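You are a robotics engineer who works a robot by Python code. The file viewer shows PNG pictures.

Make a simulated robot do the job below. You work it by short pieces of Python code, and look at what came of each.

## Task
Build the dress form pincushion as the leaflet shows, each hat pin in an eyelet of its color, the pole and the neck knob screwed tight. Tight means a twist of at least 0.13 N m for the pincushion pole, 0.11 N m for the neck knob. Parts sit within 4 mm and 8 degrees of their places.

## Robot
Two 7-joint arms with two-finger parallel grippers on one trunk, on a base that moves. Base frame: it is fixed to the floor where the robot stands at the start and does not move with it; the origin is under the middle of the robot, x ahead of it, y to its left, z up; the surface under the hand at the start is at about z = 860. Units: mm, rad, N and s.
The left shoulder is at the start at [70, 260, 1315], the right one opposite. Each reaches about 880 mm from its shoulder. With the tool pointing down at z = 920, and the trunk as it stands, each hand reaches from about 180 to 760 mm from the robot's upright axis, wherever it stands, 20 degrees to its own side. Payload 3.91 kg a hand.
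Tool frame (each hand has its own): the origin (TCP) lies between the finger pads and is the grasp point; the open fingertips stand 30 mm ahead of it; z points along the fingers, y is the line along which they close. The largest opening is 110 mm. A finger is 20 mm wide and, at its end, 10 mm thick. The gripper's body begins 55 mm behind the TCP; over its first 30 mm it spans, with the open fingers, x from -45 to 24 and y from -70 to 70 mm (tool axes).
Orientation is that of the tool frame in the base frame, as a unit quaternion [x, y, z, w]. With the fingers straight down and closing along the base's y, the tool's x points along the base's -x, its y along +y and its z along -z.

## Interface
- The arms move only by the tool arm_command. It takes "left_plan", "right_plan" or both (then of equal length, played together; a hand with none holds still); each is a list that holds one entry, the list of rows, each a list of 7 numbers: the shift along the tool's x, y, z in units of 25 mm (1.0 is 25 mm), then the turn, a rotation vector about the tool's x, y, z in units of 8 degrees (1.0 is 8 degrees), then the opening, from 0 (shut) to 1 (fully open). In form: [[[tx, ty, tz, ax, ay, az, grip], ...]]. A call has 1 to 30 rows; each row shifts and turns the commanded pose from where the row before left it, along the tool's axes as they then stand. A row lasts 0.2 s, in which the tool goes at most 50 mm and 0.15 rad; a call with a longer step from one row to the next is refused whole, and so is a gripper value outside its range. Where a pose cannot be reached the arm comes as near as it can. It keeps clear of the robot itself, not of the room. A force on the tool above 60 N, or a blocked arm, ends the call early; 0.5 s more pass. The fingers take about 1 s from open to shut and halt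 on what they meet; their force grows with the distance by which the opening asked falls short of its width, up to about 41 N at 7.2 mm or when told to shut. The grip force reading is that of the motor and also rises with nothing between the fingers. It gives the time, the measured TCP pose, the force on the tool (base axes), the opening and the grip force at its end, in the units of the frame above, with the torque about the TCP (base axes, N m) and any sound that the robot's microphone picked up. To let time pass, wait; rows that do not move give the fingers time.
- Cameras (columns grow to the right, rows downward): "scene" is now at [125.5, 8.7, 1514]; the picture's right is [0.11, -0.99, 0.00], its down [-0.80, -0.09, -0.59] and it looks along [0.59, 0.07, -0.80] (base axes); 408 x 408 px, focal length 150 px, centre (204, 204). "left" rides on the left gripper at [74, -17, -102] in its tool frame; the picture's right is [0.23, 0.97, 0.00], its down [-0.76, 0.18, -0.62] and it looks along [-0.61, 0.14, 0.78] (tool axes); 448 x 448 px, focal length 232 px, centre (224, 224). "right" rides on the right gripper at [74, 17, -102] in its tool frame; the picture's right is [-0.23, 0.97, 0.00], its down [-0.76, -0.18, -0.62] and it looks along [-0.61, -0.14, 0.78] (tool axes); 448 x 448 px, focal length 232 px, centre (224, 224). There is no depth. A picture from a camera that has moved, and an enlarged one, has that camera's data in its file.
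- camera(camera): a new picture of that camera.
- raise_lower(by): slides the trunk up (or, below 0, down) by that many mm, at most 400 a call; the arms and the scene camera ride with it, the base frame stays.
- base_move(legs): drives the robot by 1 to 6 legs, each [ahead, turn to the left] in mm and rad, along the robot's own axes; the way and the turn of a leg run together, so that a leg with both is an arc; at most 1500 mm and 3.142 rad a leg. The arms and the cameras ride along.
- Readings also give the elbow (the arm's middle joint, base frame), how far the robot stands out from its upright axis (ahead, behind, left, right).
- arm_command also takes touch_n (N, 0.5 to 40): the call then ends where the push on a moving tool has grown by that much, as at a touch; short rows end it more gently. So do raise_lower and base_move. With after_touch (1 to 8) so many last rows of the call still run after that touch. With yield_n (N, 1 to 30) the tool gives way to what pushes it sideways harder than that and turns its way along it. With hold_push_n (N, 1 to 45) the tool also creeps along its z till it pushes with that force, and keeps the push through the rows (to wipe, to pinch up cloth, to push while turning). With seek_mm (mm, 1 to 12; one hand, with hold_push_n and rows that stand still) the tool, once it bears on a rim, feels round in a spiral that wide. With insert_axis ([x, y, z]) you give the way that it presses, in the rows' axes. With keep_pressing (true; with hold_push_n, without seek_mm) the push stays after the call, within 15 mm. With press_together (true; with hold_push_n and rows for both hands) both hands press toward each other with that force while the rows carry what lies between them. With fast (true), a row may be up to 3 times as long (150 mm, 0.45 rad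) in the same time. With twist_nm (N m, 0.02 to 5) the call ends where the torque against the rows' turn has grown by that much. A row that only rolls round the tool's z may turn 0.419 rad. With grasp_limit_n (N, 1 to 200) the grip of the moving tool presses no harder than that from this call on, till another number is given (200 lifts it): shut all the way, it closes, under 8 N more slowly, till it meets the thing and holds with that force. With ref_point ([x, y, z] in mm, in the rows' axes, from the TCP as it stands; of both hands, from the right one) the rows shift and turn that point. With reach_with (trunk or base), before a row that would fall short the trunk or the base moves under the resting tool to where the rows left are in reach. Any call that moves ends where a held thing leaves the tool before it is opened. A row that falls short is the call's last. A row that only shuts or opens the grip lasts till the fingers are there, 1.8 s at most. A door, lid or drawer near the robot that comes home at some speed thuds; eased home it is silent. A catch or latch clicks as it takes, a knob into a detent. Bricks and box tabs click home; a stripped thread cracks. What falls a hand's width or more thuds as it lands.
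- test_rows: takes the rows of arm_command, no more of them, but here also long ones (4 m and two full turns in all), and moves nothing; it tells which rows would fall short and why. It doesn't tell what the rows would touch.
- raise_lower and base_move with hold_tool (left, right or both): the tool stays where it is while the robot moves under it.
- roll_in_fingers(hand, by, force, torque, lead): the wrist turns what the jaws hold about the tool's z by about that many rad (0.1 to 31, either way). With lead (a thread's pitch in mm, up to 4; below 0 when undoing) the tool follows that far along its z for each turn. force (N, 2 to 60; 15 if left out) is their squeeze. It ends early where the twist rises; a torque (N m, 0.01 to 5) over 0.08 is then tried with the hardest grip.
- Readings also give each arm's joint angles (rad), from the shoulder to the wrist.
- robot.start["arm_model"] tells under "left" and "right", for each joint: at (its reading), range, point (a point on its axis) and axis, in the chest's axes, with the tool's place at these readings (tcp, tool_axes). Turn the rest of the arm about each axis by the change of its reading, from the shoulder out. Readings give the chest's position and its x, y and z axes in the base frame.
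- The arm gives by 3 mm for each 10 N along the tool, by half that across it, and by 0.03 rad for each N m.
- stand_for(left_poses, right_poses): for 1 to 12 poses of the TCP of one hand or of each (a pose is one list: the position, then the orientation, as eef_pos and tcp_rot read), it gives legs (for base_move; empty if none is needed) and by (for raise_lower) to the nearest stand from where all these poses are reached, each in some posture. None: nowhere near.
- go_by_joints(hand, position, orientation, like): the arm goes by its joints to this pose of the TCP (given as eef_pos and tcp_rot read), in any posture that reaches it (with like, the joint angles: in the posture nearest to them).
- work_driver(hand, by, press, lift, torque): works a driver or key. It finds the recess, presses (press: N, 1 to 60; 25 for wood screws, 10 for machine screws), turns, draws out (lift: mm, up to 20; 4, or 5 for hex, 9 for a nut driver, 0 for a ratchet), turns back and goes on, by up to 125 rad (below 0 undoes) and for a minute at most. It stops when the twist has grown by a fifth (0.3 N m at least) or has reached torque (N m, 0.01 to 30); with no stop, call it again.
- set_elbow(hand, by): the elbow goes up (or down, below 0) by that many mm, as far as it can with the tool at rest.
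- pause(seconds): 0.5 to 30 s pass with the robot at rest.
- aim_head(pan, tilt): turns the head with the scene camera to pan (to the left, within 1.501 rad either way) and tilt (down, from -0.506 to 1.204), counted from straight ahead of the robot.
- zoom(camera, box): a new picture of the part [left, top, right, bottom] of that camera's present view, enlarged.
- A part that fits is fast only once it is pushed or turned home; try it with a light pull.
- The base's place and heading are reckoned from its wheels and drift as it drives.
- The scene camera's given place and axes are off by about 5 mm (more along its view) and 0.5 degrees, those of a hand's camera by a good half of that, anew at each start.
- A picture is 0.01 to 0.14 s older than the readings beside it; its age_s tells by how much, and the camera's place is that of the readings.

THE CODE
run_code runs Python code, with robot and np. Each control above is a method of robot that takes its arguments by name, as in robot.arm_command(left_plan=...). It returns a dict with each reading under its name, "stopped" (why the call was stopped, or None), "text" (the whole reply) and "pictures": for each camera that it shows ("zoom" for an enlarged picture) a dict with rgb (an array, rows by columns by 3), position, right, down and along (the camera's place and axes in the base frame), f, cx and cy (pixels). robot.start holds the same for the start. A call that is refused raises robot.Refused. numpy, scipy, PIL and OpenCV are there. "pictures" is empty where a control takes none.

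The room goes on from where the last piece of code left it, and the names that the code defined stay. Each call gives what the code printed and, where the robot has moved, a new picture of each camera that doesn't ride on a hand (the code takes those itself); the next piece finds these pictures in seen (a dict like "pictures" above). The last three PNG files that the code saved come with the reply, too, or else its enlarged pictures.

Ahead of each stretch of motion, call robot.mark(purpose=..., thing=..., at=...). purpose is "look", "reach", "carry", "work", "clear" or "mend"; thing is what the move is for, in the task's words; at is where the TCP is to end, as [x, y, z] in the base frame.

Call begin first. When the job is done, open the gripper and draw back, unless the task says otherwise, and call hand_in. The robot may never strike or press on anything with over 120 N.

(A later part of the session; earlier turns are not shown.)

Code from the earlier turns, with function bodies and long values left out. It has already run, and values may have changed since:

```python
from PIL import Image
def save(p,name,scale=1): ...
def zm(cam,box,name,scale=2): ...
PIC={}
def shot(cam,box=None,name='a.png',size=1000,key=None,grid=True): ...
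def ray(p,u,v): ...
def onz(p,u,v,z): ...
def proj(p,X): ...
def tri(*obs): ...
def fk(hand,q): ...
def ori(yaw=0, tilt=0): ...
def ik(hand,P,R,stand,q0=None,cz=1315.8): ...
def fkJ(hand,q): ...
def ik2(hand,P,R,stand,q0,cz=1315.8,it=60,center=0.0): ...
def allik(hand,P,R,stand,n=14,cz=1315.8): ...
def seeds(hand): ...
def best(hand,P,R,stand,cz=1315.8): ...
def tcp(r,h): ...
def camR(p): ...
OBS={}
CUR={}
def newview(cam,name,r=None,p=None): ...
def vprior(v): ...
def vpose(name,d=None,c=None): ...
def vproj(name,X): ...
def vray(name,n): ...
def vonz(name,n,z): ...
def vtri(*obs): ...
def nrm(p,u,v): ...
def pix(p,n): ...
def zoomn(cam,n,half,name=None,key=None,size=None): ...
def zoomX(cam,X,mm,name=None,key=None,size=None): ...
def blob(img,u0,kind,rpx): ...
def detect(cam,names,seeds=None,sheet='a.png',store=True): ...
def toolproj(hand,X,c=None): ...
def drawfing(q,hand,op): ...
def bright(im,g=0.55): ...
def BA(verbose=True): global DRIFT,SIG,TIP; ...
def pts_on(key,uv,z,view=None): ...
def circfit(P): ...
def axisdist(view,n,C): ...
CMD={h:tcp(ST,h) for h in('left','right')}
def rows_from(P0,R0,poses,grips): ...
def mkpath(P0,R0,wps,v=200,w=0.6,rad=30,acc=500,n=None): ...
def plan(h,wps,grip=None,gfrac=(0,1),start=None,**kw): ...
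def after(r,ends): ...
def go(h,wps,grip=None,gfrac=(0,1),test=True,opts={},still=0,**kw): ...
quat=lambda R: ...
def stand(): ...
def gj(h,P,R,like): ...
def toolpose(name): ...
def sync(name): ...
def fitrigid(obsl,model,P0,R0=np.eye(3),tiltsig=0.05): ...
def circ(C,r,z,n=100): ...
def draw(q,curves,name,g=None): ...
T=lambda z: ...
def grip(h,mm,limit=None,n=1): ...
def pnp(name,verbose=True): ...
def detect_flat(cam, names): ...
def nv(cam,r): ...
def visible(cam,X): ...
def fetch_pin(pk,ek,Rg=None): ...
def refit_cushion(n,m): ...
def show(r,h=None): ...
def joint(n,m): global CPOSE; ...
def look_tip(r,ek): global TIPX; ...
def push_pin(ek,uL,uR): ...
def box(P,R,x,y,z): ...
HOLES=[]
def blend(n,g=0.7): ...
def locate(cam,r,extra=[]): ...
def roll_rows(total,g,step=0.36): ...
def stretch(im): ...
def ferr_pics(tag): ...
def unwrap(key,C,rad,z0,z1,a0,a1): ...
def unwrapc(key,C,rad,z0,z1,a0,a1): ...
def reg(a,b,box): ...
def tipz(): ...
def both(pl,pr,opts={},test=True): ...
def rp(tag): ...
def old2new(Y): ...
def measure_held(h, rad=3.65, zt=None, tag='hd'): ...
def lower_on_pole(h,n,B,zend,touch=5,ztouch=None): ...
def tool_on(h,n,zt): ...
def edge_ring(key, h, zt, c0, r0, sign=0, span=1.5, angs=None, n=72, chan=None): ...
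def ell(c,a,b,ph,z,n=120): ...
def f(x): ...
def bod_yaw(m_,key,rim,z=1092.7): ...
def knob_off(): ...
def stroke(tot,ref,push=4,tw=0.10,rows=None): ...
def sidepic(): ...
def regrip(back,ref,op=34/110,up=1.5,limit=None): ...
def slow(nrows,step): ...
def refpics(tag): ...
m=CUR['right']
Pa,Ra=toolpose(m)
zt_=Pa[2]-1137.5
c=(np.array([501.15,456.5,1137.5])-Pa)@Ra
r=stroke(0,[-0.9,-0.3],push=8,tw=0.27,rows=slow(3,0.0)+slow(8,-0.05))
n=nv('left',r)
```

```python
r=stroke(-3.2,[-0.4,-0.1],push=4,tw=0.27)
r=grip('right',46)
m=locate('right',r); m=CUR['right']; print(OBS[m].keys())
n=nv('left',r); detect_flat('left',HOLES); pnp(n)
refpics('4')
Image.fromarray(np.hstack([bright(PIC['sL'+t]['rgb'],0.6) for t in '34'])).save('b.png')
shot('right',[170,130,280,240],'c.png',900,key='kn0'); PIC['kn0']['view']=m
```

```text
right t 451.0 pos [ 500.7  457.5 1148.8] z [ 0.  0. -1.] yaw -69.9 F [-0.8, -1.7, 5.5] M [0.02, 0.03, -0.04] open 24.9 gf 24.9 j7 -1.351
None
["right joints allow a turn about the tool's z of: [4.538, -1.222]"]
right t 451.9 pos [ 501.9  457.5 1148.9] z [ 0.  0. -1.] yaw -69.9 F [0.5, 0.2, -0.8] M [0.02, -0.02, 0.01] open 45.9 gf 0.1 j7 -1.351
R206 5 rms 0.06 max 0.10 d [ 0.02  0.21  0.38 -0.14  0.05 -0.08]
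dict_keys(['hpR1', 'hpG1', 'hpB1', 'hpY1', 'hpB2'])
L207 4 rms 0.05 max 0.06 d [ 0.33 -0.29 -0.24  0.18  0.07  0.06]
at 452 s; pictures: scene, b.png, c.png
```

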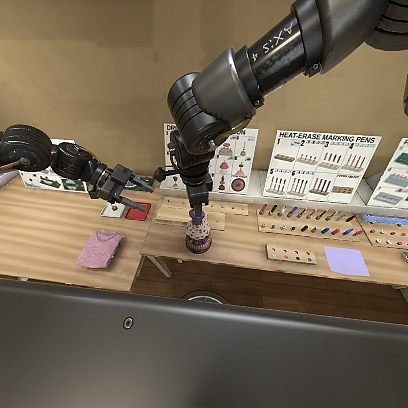

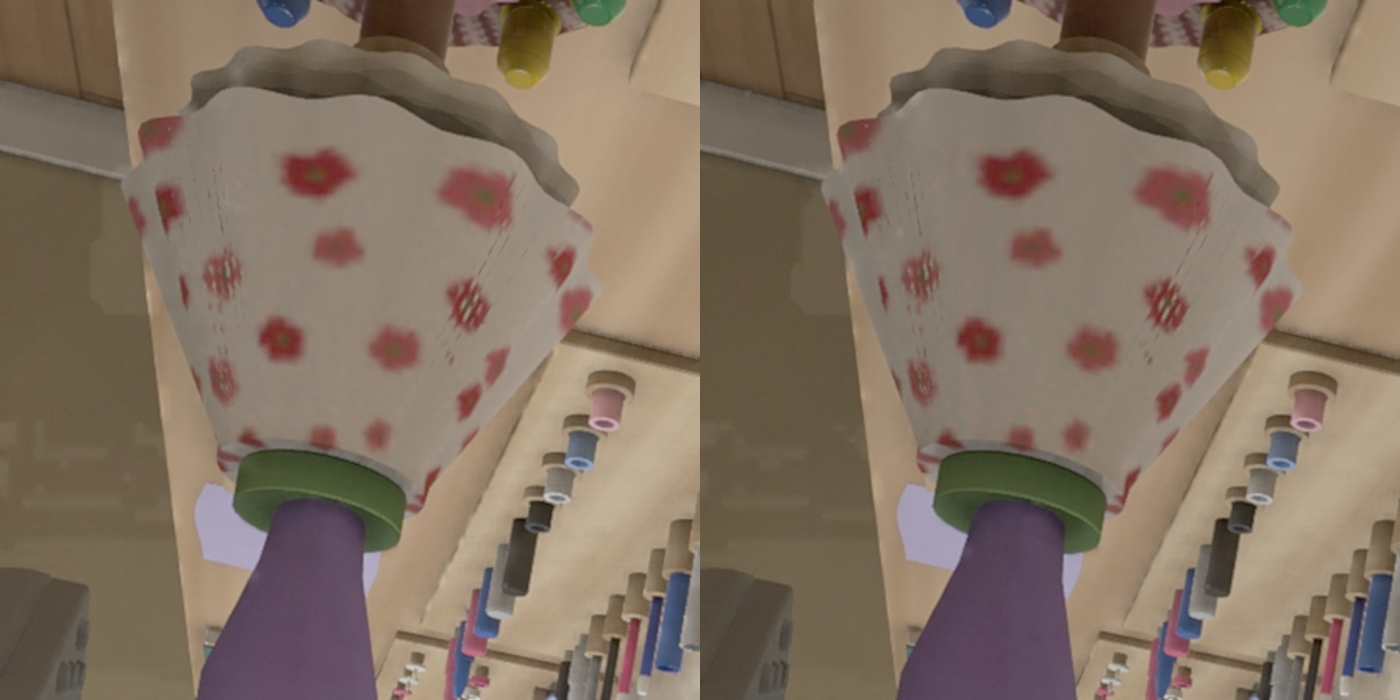

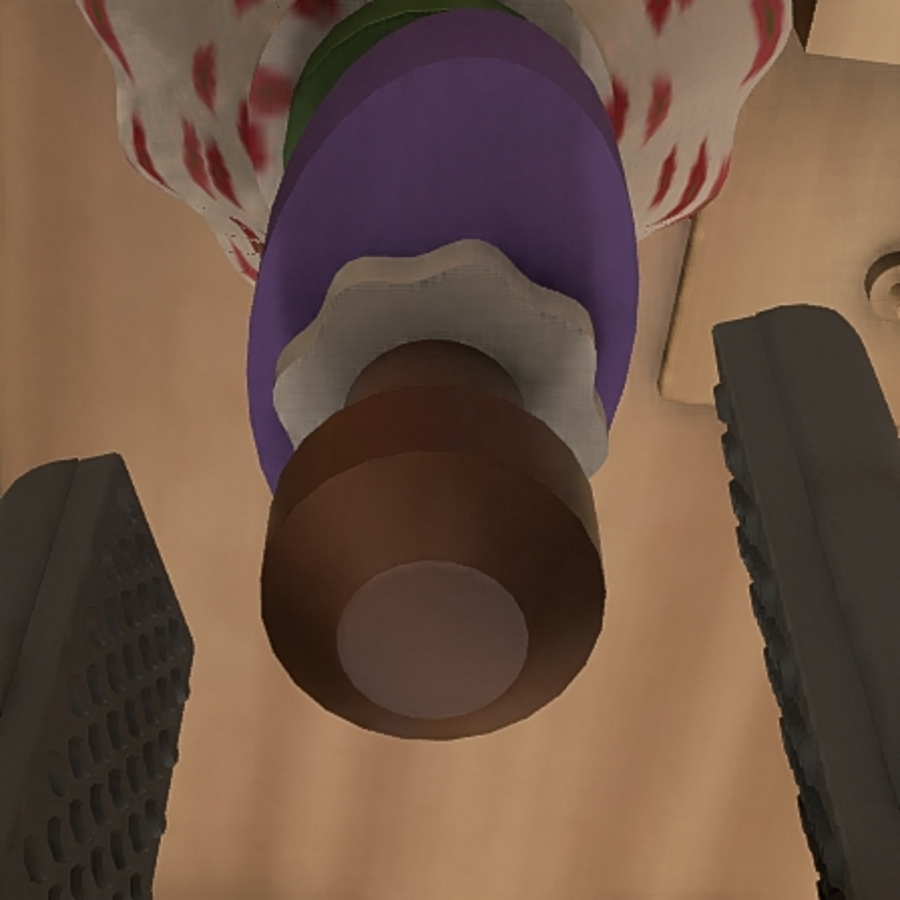

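```python
robot.mark(purpose='mend',thing='purple bodice',at=[501.2,456.5,1106])
blend(m,0.8)
r=go('right',[(np.array([501.2,456.5,1106.]),ori(266))],v=70,grip=46/110)
m=locate('right',r); m=CUR['right']; Pa,Ra=toolpose(m); c=(np.array([501.2,456.5,1092])-Pa)@Ra; print(OBS[m].keys(),Pa,c)
if abs(c[1])<1.6 and abs(c[0])<3:
    r=grip('right',0,limit=20)
    r=robot.arm_command(right_plan=[slow(8,-0.024)],twist_nm=0.11,ref_point=[float(c[0]),0.0,0])
    after(r,{'right':(None,0.0)}); show(r,'right'); print(r['stopped'])
n=nv('left',r); detect_flat('left',HOLES); pnp(n)
refpics('5')
Image.fromarray(np.hstack([bright(PIC['sL'+t]['rgb'],0.6) for t in '45'])).save('b.png')
zoomX('scene',[501,456,1000],130,None,key='fin3',size=900)
Image.fromarray(np.hstack([bright(PIC['fin'+t]['rgb'],0.6) for t in '23'])).save('a.png')
nv('right',r); shot('right',[150,110,300,260],'c.png',900,key='kn2')
```

```text
right t 453.3 pos [ 501.4  456.7 1104.2] z [-0.001 -0.001 -1.   ] yaw -93.6 F [0.2, 0.6, -0.4] M [-0.02, -0.01, 0.0] open 45.9 gf 0.1 j7 -0.955
R208 4 rms 0.04 max 0.06 d [ 0.24  0.84  0.11 -0.26  0.11  0.05]
dict_keys(['hpR1', 'hpG1', 'hpB1', 'hpY1']) [ 501.034  455.413 1104.099] [ 1.144  0.118 12.095]
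right t 454.6 pos [ 501.1  457.1 1104.2] z [-0.    -0.003 -1.   ] yaw -93.9 F [0.7, -0.4, 0.3] M [-0.02, -0.01, -0.01] open 34.5 gf 19.6 j7 -0.948
right t 456.7 pos [ 501.7  456.6 1104.2] z [-0.004  0.001 -1.   ] yaw -82.7 F [0.2, -0.4, -0.4] M [-0.01, 0.01, -0.01] open 34.5 gf 19.7 j7 -1.152
None
L209 4 rms 0.06 max 0.06 d [ 0.45 -0.31 -0.12  0.18  0.08  0.05]
at 457 s; pictures: scene, b.png, a.png, c.png
```

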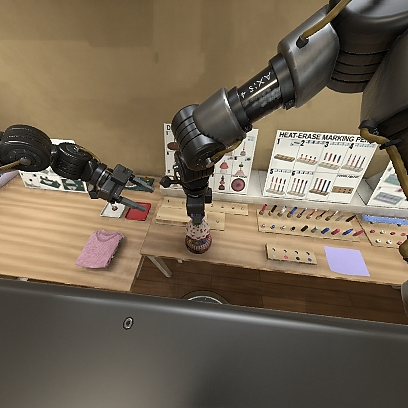

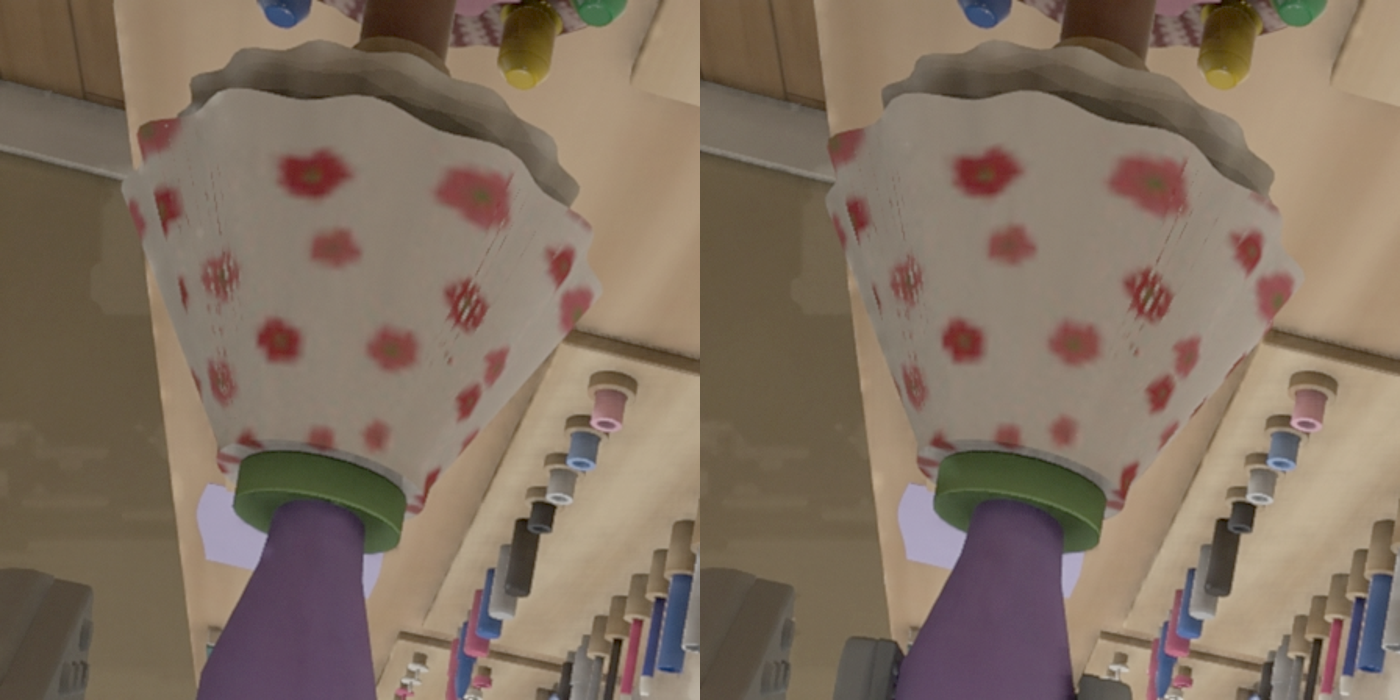

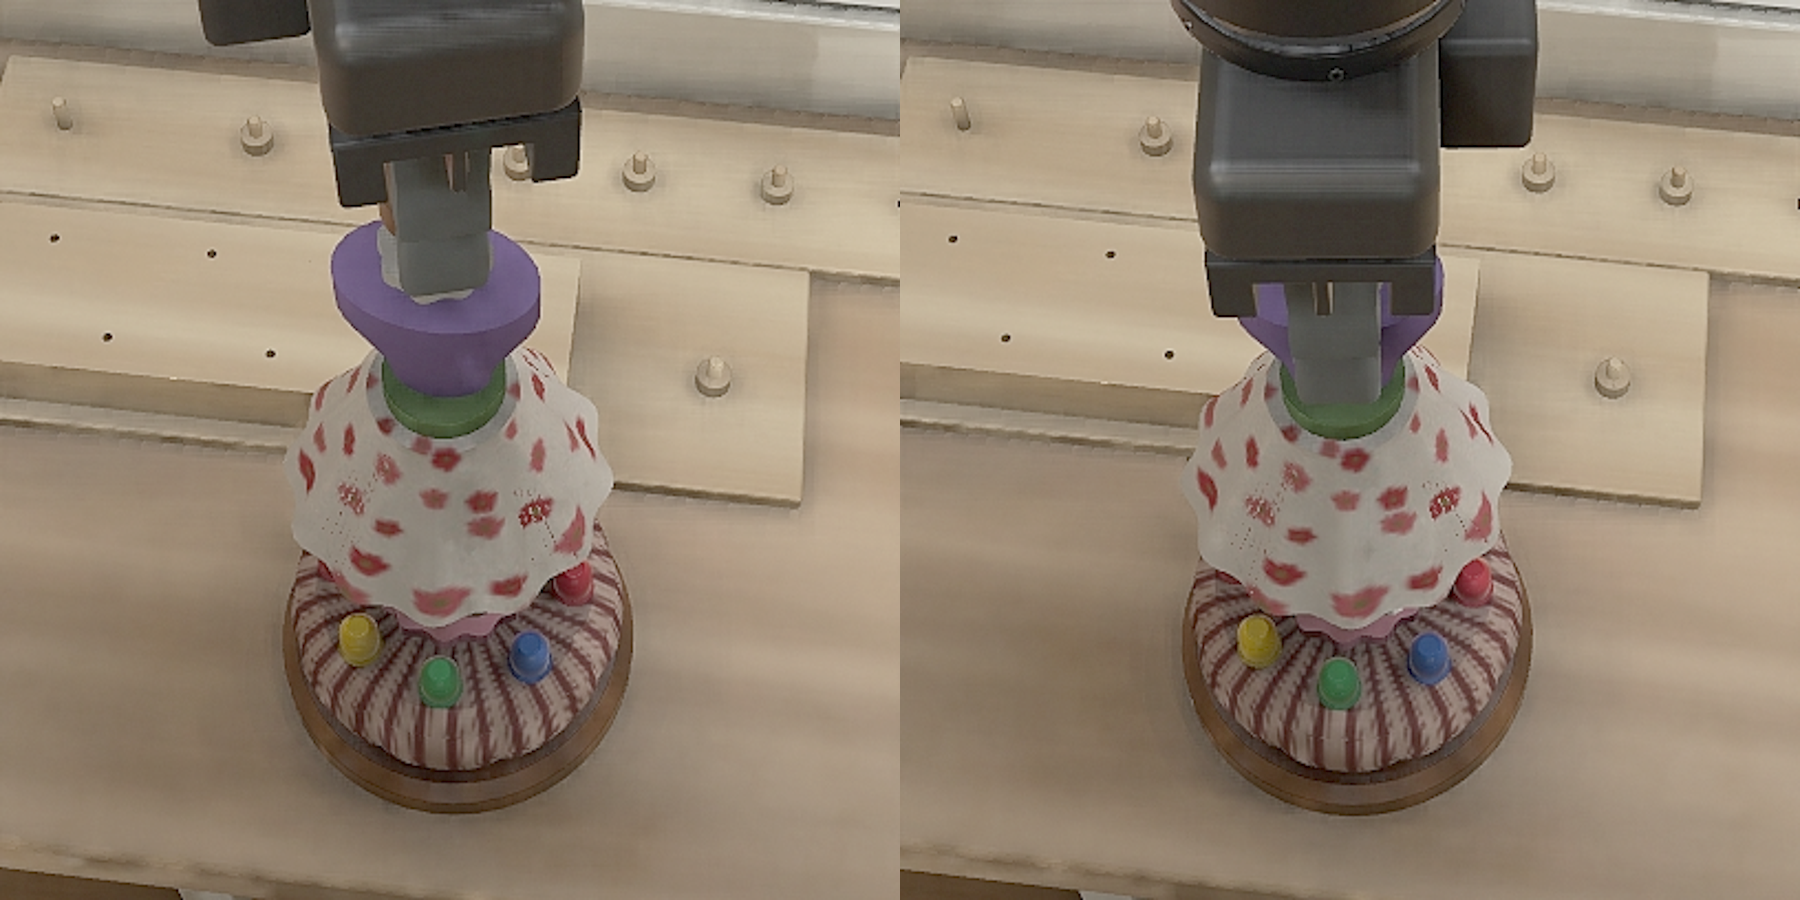

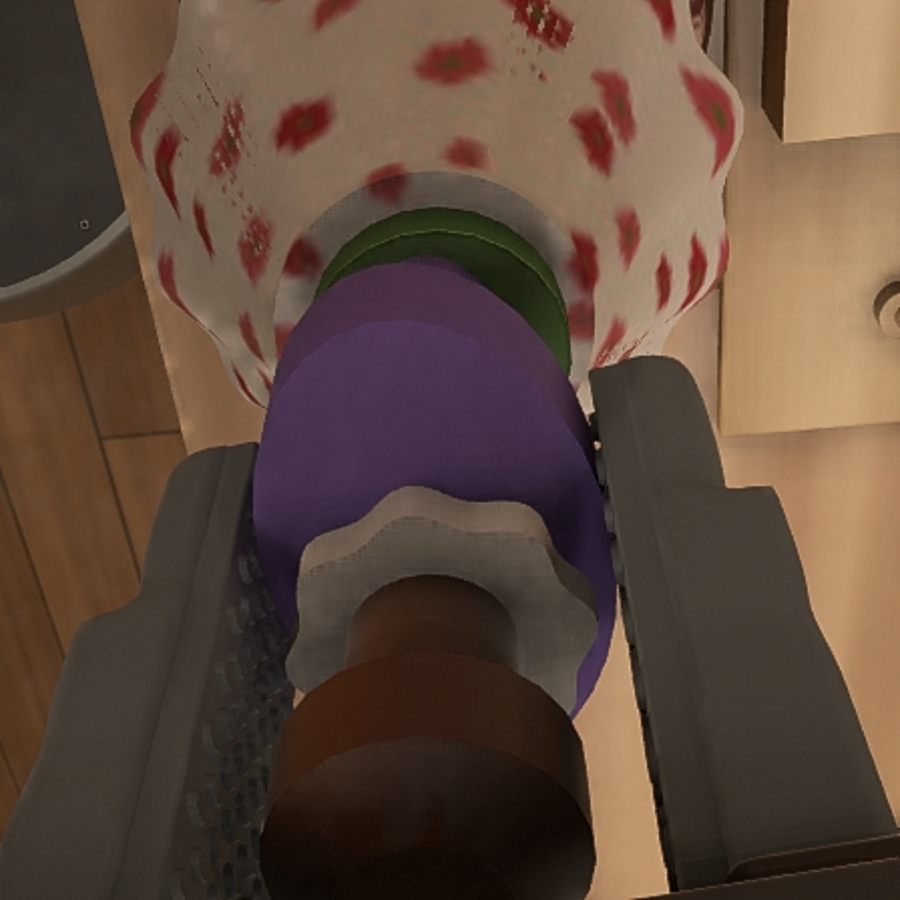

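```python
robot.mark(purpose='work',thing='neck knob',at=[501.2,456.5,1149])
r=grip('right',44)
r=go('right',[(np.array([501.3,456.8,1150.]),ori(302))],v=80,grip=35/110,gfrac=(0.7,1))
m=locate('right',r); m=CUR['right']; Pa,Ra=toolpose(m)
shot('right',[170,130,280,240],'a.png',900,key='kn0')
zt_=Pa[2]-1138.0
c=(np.array([501.15,456.5,1138.0])-Pa)@Ra
e=edge_ring('kn0','right',zt_,c[:2],7,span=1.5); print(c,zt_,e)
if abs(e[0][1])<1.6 and abs(e[0][0])<2.5:
    r=grip('right',0,limit=40)
    nv('right',r); shot('right',[170,130,280,240],'a.png',900,key='kn0')
    e=edge_ring('kn0','right',zt_,[e[0][0],-0.1],7,span=1.5); print(e)
print([l for l in r['text'].split('\n') if 'allow' in l])
n=sidepic()
```

```text
right t 457.2 pos [ 501.6  456.9 1104.1] z [-0.004  0.001 -1.   ] yaw -82.7 F [0.2, 0.2, -0.7] M [0.01, 0.0, -0.02] open 44.6 gf 0.1 j7 -1.154
right t 458.7 pos [ 501.4  457.  1150.9] z [ 0.004  0.003 -1.   ] yaw -57.8 F [0.4, -0.5, -0.8] M [-0.01, 0.0, 0.01] open 35.3 gf 0.2 j7 -1.571
R211 6 rms 0.05 max 0.08 d [-0.12  0.12  0.78 -0.13 -0.13  0.01]
[ 0.298  0.356 12.499] 12.497848051274104 (array([-0.641,  0.24 ,  7.025]), np.float64(1.0))
right t 459.5 pos [ 501.   456.8 1150.4] z [ 0.004 -0.    -1.   ] yaw -58.1 F [0.8, -1.1, 0.8] M [-0.01, 0.02, -0.04] open 24.6 gf 40.9 j7 -1.567
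(array([-0.107, -0.23 ,  7.028]), np.float64(1.0))
["right joints allow a turn about the tool's z of: [4.712, -1.396]"]
at 460 s; pictures: scene, a.png, c.png
```

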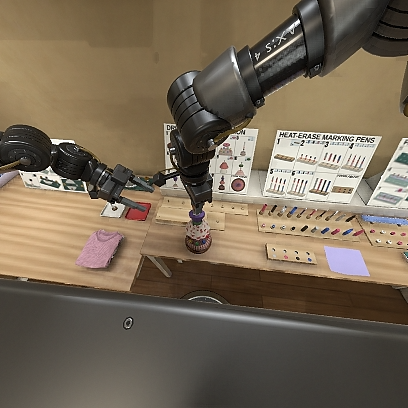

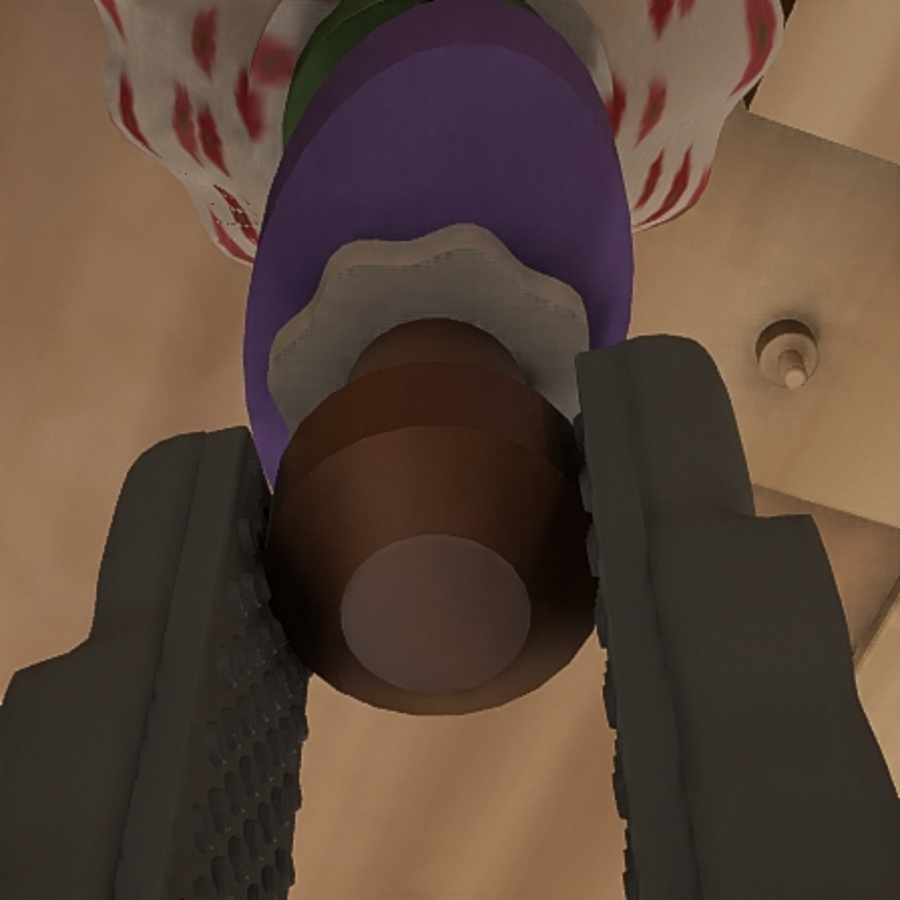

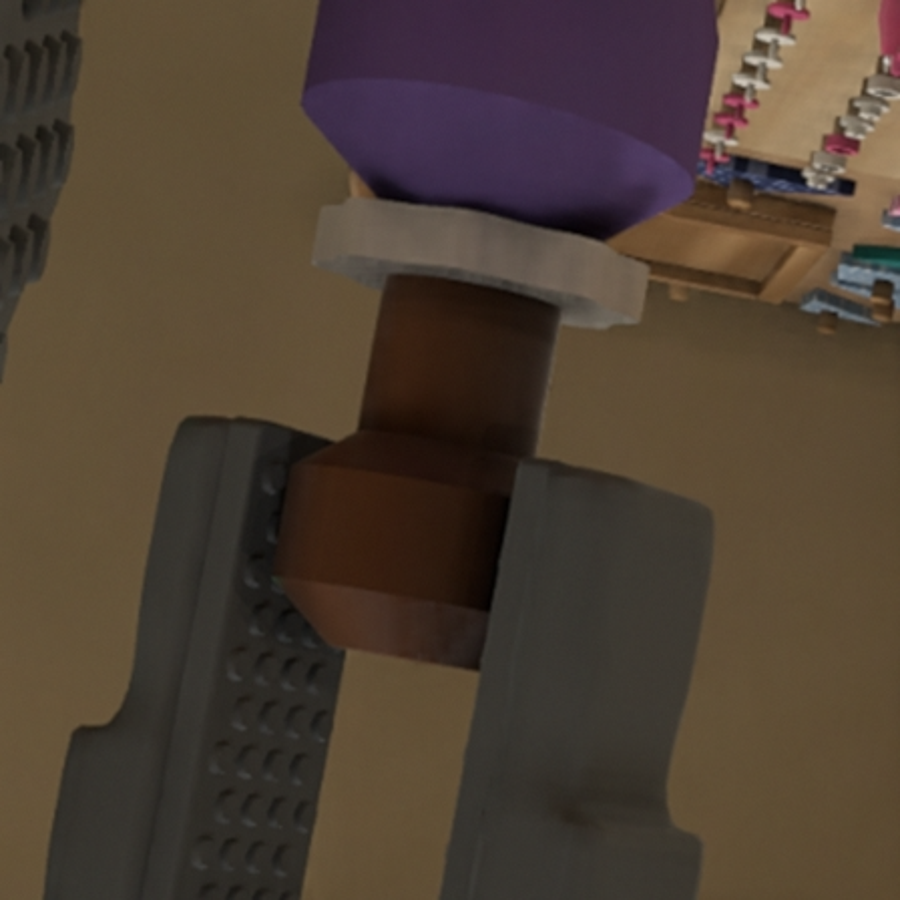

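```python
steps=[0.12,0.25]+[0.36]*6+[0.3,0.2,0.12]+[0.042]*19
print(len(steps),sum(steps),sum(steps[:11]))
rows=[[0,0,0,0,0,float(s_/np.radians(8)),0.0] for s_ in steps]
r=stroke(0,[0.1,-0.2],push=13,tw=0.22,rows=rows)
print([l for l in r['text'].split('\n') if not l.startswith(('left','right','trunk','robot','stands','chest','head'))])
n=nv('left',r); detect_flat('left',HOLES); pnp(n)
refpics('6')
Image.fromarray(np.hstack([bright(PIC['sL'+t]['rgb'],0.6) for t in '56'])).save('b.png')
zoomX('scene',[501,456,1000],130,None,key='fin4',size=900)
Image.fromarray(np.hstack([bright(PIC['fin'+t]['rgb'],0.6) for t in '34'])).save('a.png')
n=sidepic()
```

```text
30 3.948 3.15
right t 467.4 pos [ 499.4  457.2 1151. ] z [ 0.007  0.001 -1.   ] yaw 84.2 F [-0.6, 1.5, 0.1] M [0.01, 0.03, -0.06] open 24.6 gf 41.4 j7 2.086
>> stopped in row 27 (right hand): the torque grew by the amount asked; the commanded pose is now the measured one
stopped in row 27 (right hand): the torque grew by the amount asked; the commanded pose is now the measured one
["right joints allow a turn about the tool's z of: [0.873, -5.236]"]
['time: 467.4', 'stopped in row 27 (right hand): the torque grew by the amount asked; the commanded pose is now the measured one']
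L214 4 rms 0.05 max 0.06 d [ 0.35 -0.28 -0.24  0.18  0.07  0.06]
at 467 s; pictures: scene, b.png, a.png, c.png
```

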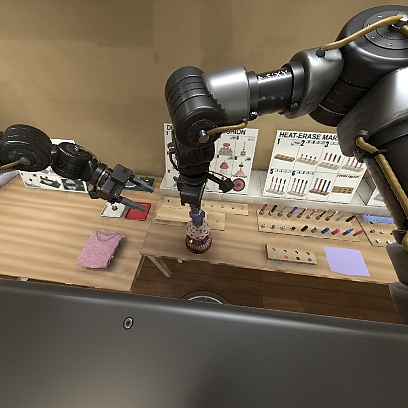

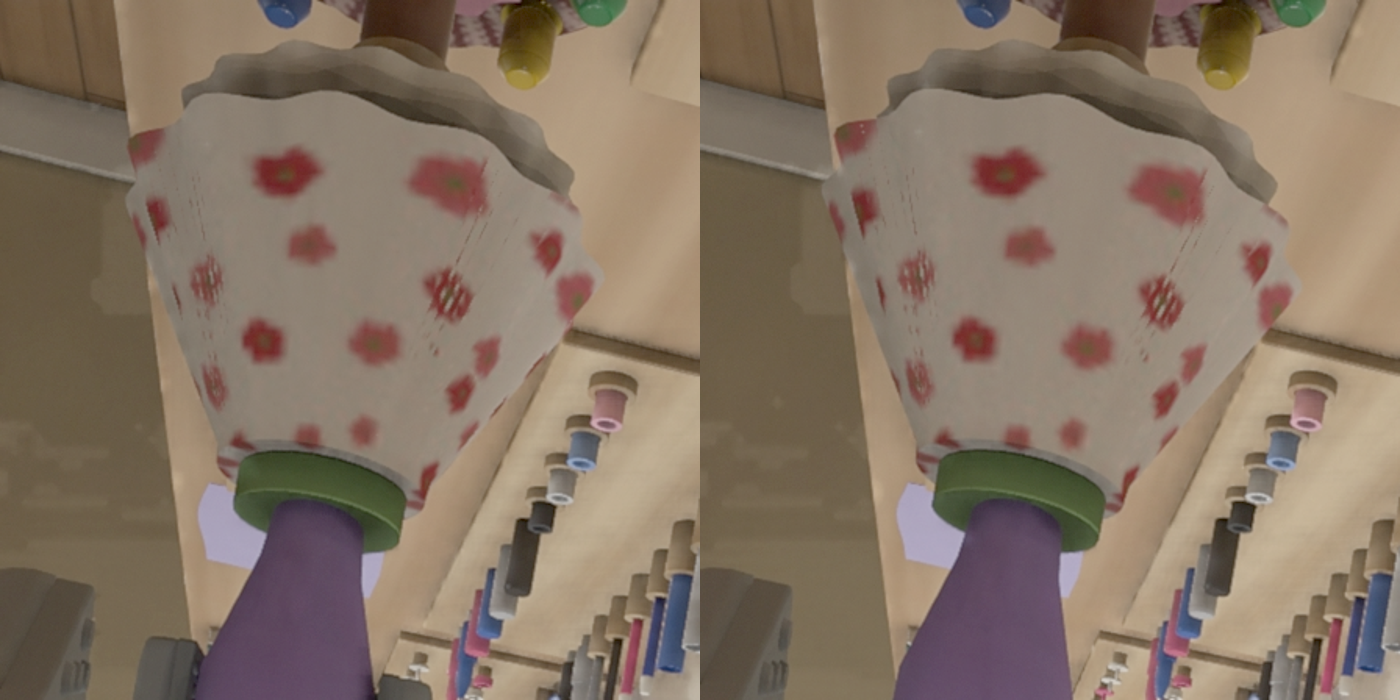

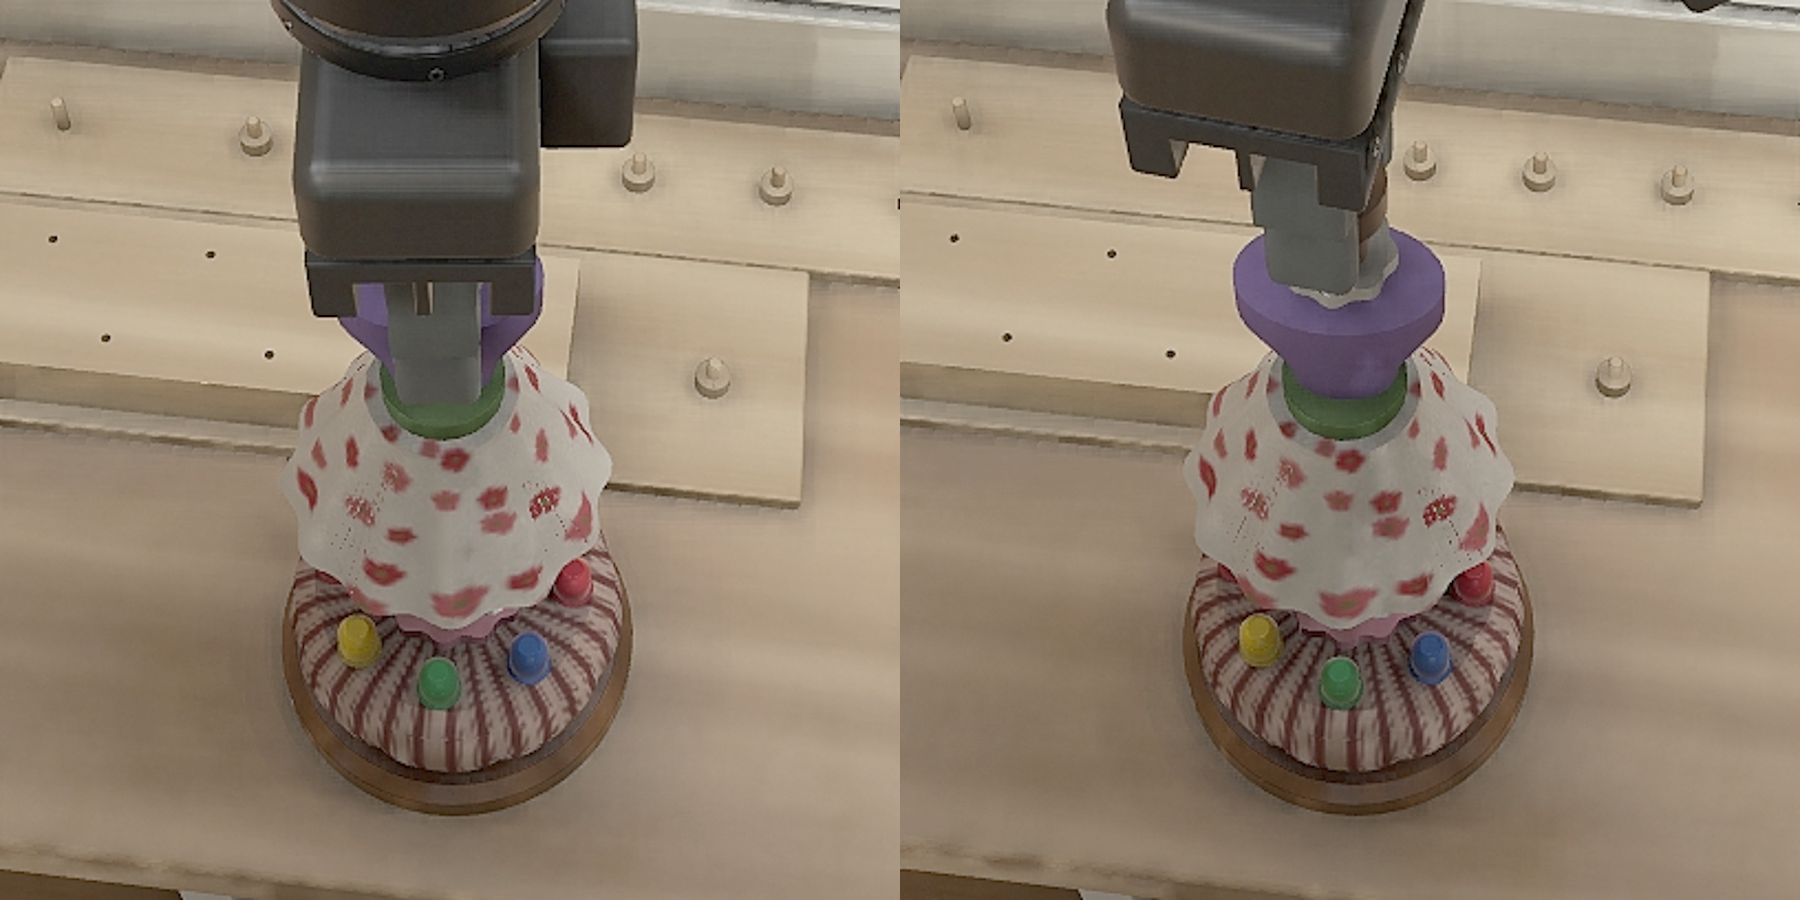

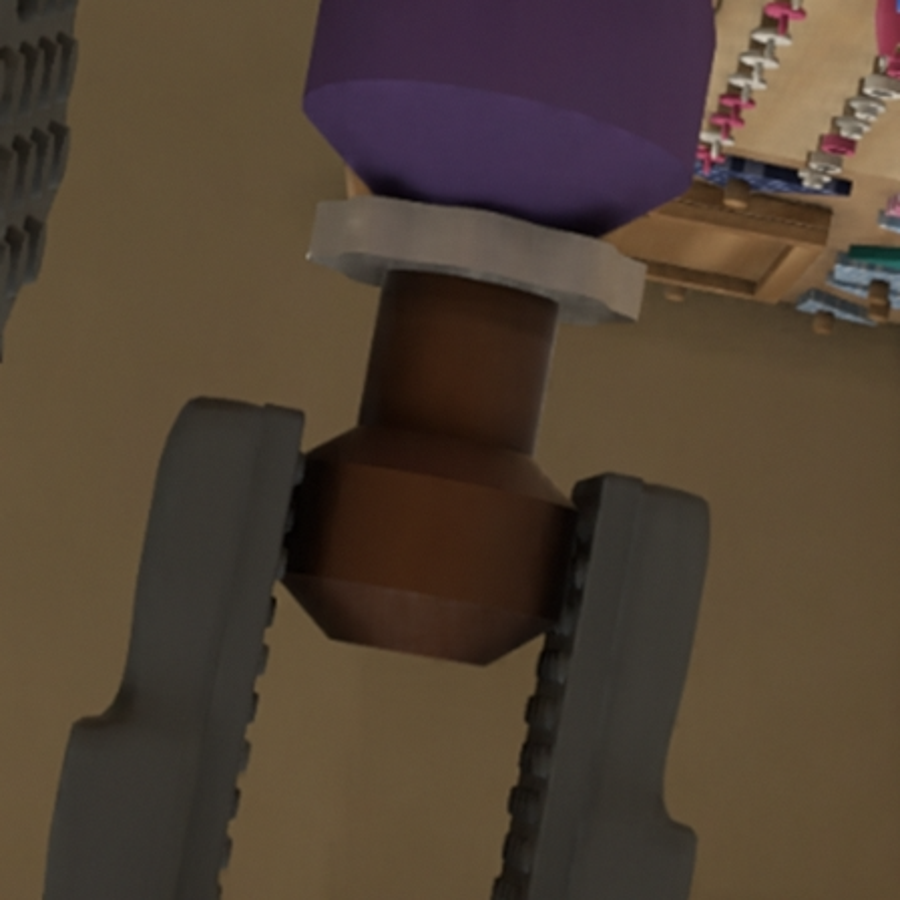

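```python
robot.mark(purpose='clear',thing='neck knob',at=[440,300,1230])
r=grip('right',48)
P0=CMD['right'][0].copy()
r=go('right',[(np.array([P0[0],P0[1],1202.]),ori(84))],v=110,grip=75/110)
m=locate('right',r); m=CUR['right']; print(OBS[m].keys(),toolpose(m)[0])
zoomX('right',[501,456,1092],38,'a.png',key='topB',size=1000)
n=nv('left',r); detect_flat('left',HOLES); pnp(n)
q=zoomX('left',[501,456,1020],170,None,key='side',size=1000)
Image.fromarray(bright(q['rgb'],0.65)[::-1,::-1]).save('c.png')
q=zoomX('left',[501,456,925],55,None,key='pinsL',size=1100)
Image.fromarray(bright(q['rgb'],0.6)).save('b.png')
```

```text
right t 467.9 pos [ 499.6  457.1 1151. ] z [ 0.007  0.001 -1.   ] yaw 84.2 F [0.9, 0.0, 0.0] M [-0.01, -0.02, 0.01] open 47.7 gf 0.1 j7 2.086
right t 469.2 pos [ 500.6  456.4 1201.2] z [ 0.001 -0.001 -1.   ] yaw 84.2 F [-0.8, -0.5, -0.5] M [-0.01, 0.02, 0.02] open 74.7 gf 0.0 j7 2.1
R216 8 rms 0.06 max 0.12 d [ 0.43 -0.44  0.01  0.14  0.11  0.18]
dict_keys(['hpR1', 'hpG1', 'hpR2', 'hpG2', 'hpB1', 'hpY1', 'hpB2', 'hpY2']) [ 499.99   457.167 1200.713]
L217 4 rms 0.05 max 0.07 d [ 0.4  -0.27 -0.18  0.19  0.06  0.06]
at 469 s; pictures: scene, a.png, c.png, b.png
```

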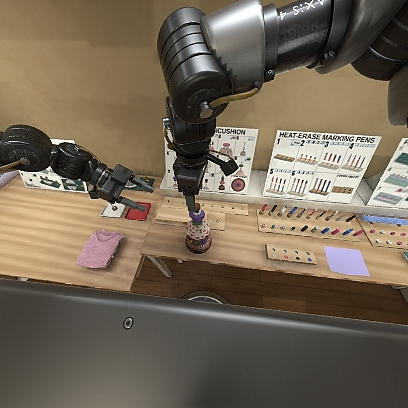

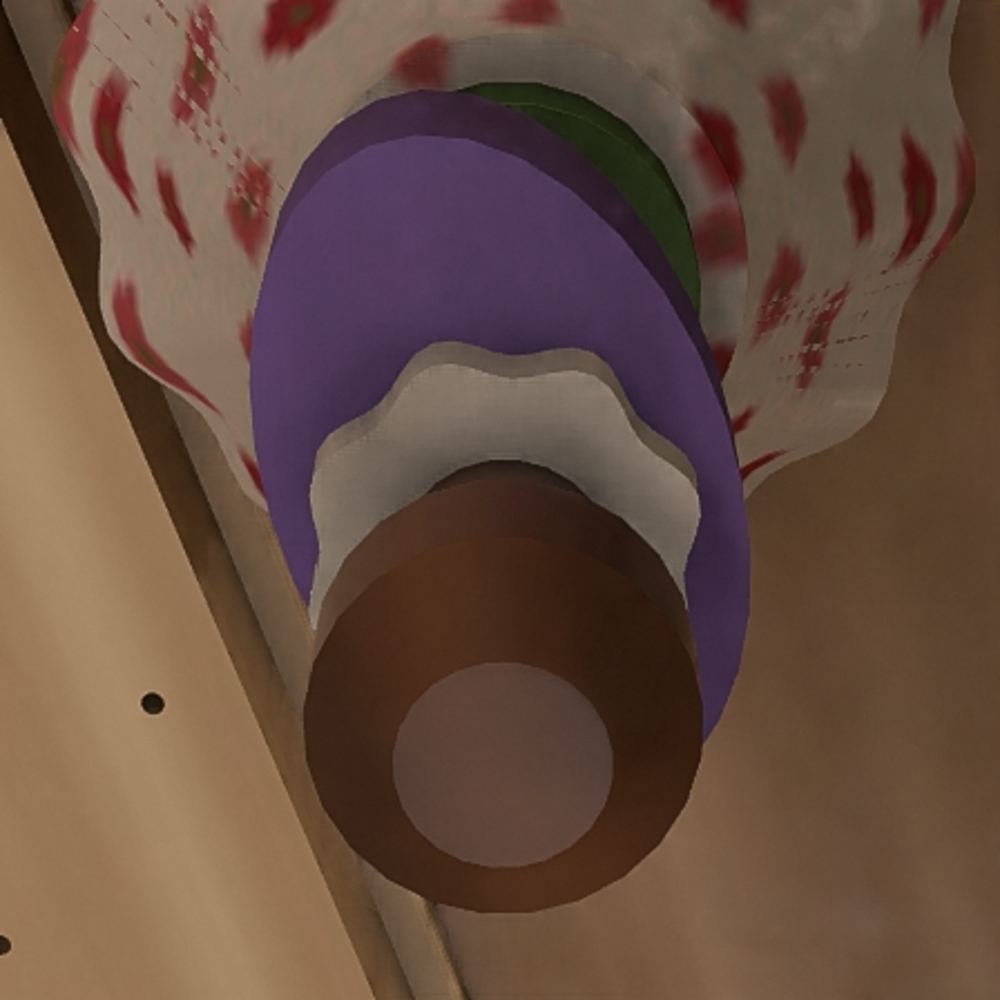

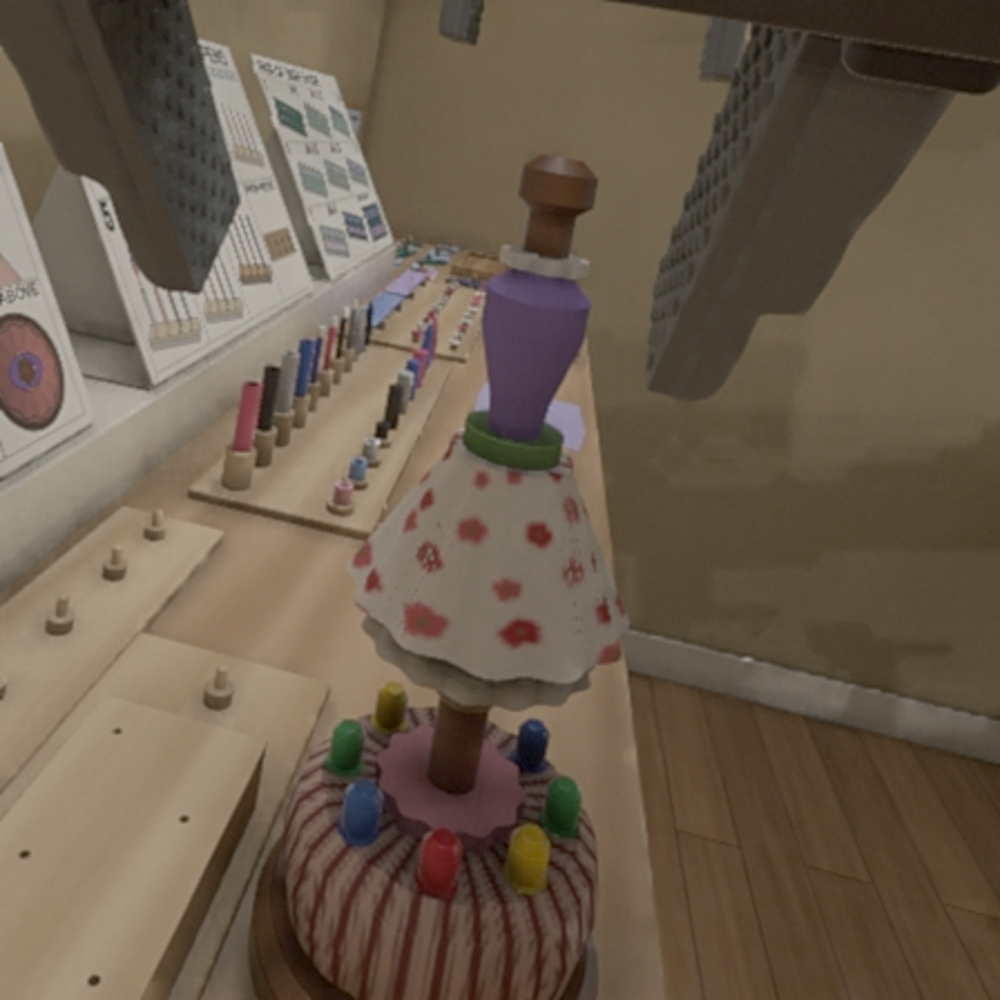

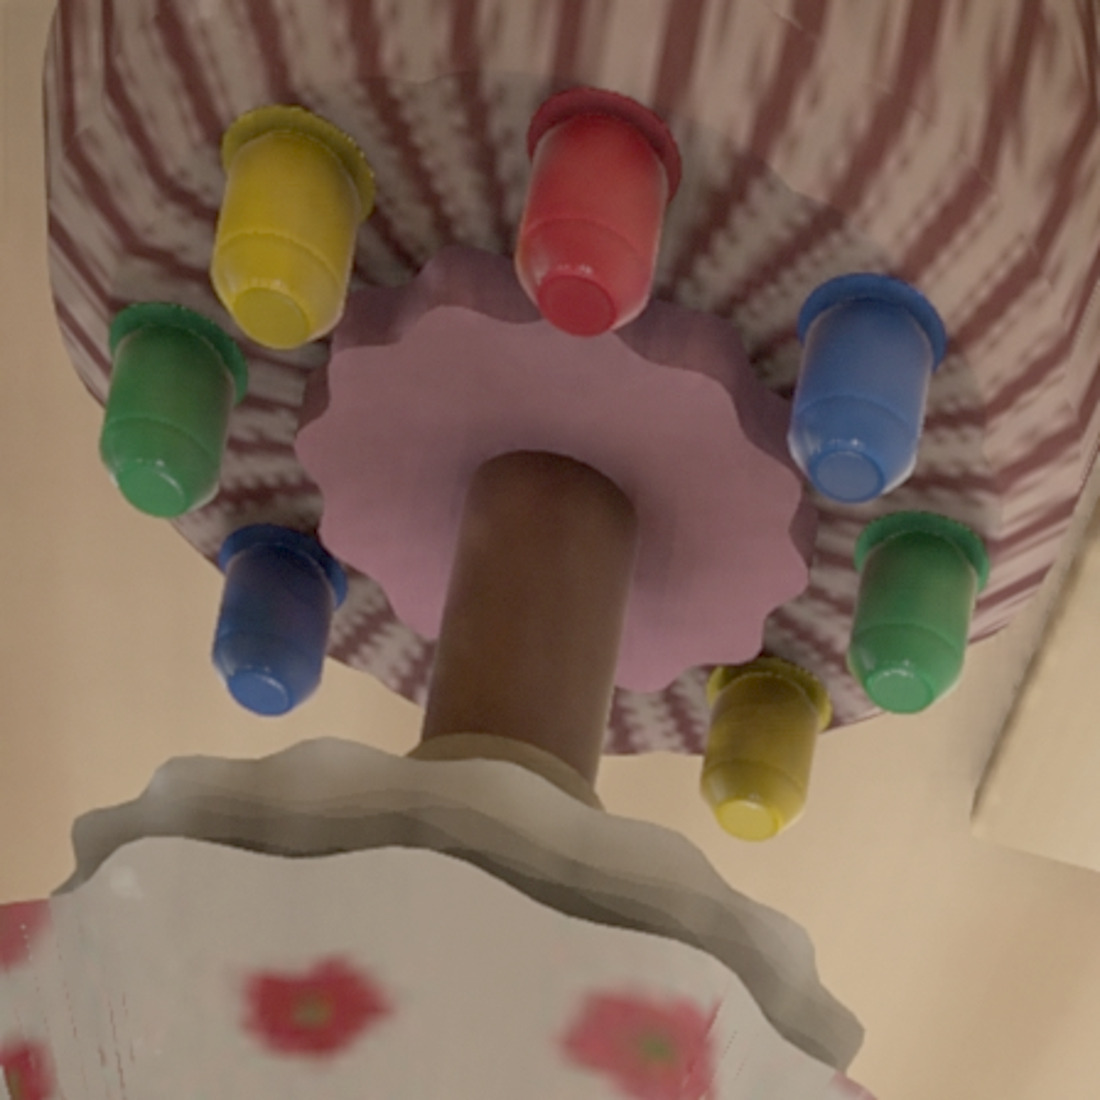

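```python
rim=[(250,380),(262,285),(295,205),(365,148),(440,136),(530,163),(610,228),(680,325),(728,430),(750,570),(742,670),(706,740),(265,500),(305,615)]
for z in [1091,1092,1093]: print(z,bod_yaw(m,'topB',rim,z))
print('knob top',circfit(pts_on('topB',[(393,765),(503,662),(613,763),(503,866)],1137.5)))
P=pts_on('topB',[(437,364),(588,372),(698,497),(317,468)],1105.2)[:,:2]; c=circfit(P); print('collar',c,(np.degrees(np.arctan2(*(P-c[0]).T[::-1]))+22.5)%45-22.5)
r=go('right',[(np.array([495,440,1228.]),ori(84)),(np.array([450,270,1228.]),ori(75))],v=200,rad=15,grip=90/110)
s=nv('scene',r)
shot('scene',[110,110,320,290],'a.png',1200)
zoomX('scene',[501,456,1000],130,'b.png',key='fin',size=1000)
m=nv('right',r); shot('right',None,'c.png',900)
```

```text
1091 (array([500.706, 456.347]), np.float64(2.799105087450404), np.float64(0.7242510740152319))
1092 (array([500.625, 456.124]), np.float64(2.3519760837175463), np.float64(0.5316491065470577))
1093 (array([500.545, 455.902]), np.float64(1.9027724749874435), np.float64(0.3587957887317321))
knob top (array([500.65 , 456.675]), np.float64(6.966643123941018), np.float64(0.02044747095406496))
collar (array([500.633, 455.858]), np.float64(14.760554689461793), np.float64(0.018860407597276918)) [-1.385  2.061 -0.138 -1.578]
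right t 471.1 pos [ 452.2  268.5 1227.8] z [-0.002  0.003 -1.   ] yaw 75.1 F [0.2, -0.3, 0.2] M [0.02, -0.03, -0.02] open 89.8 gf 0.0 j7 2.361
at 471 s; pictures: scene, a.png, b.png, c.png
```

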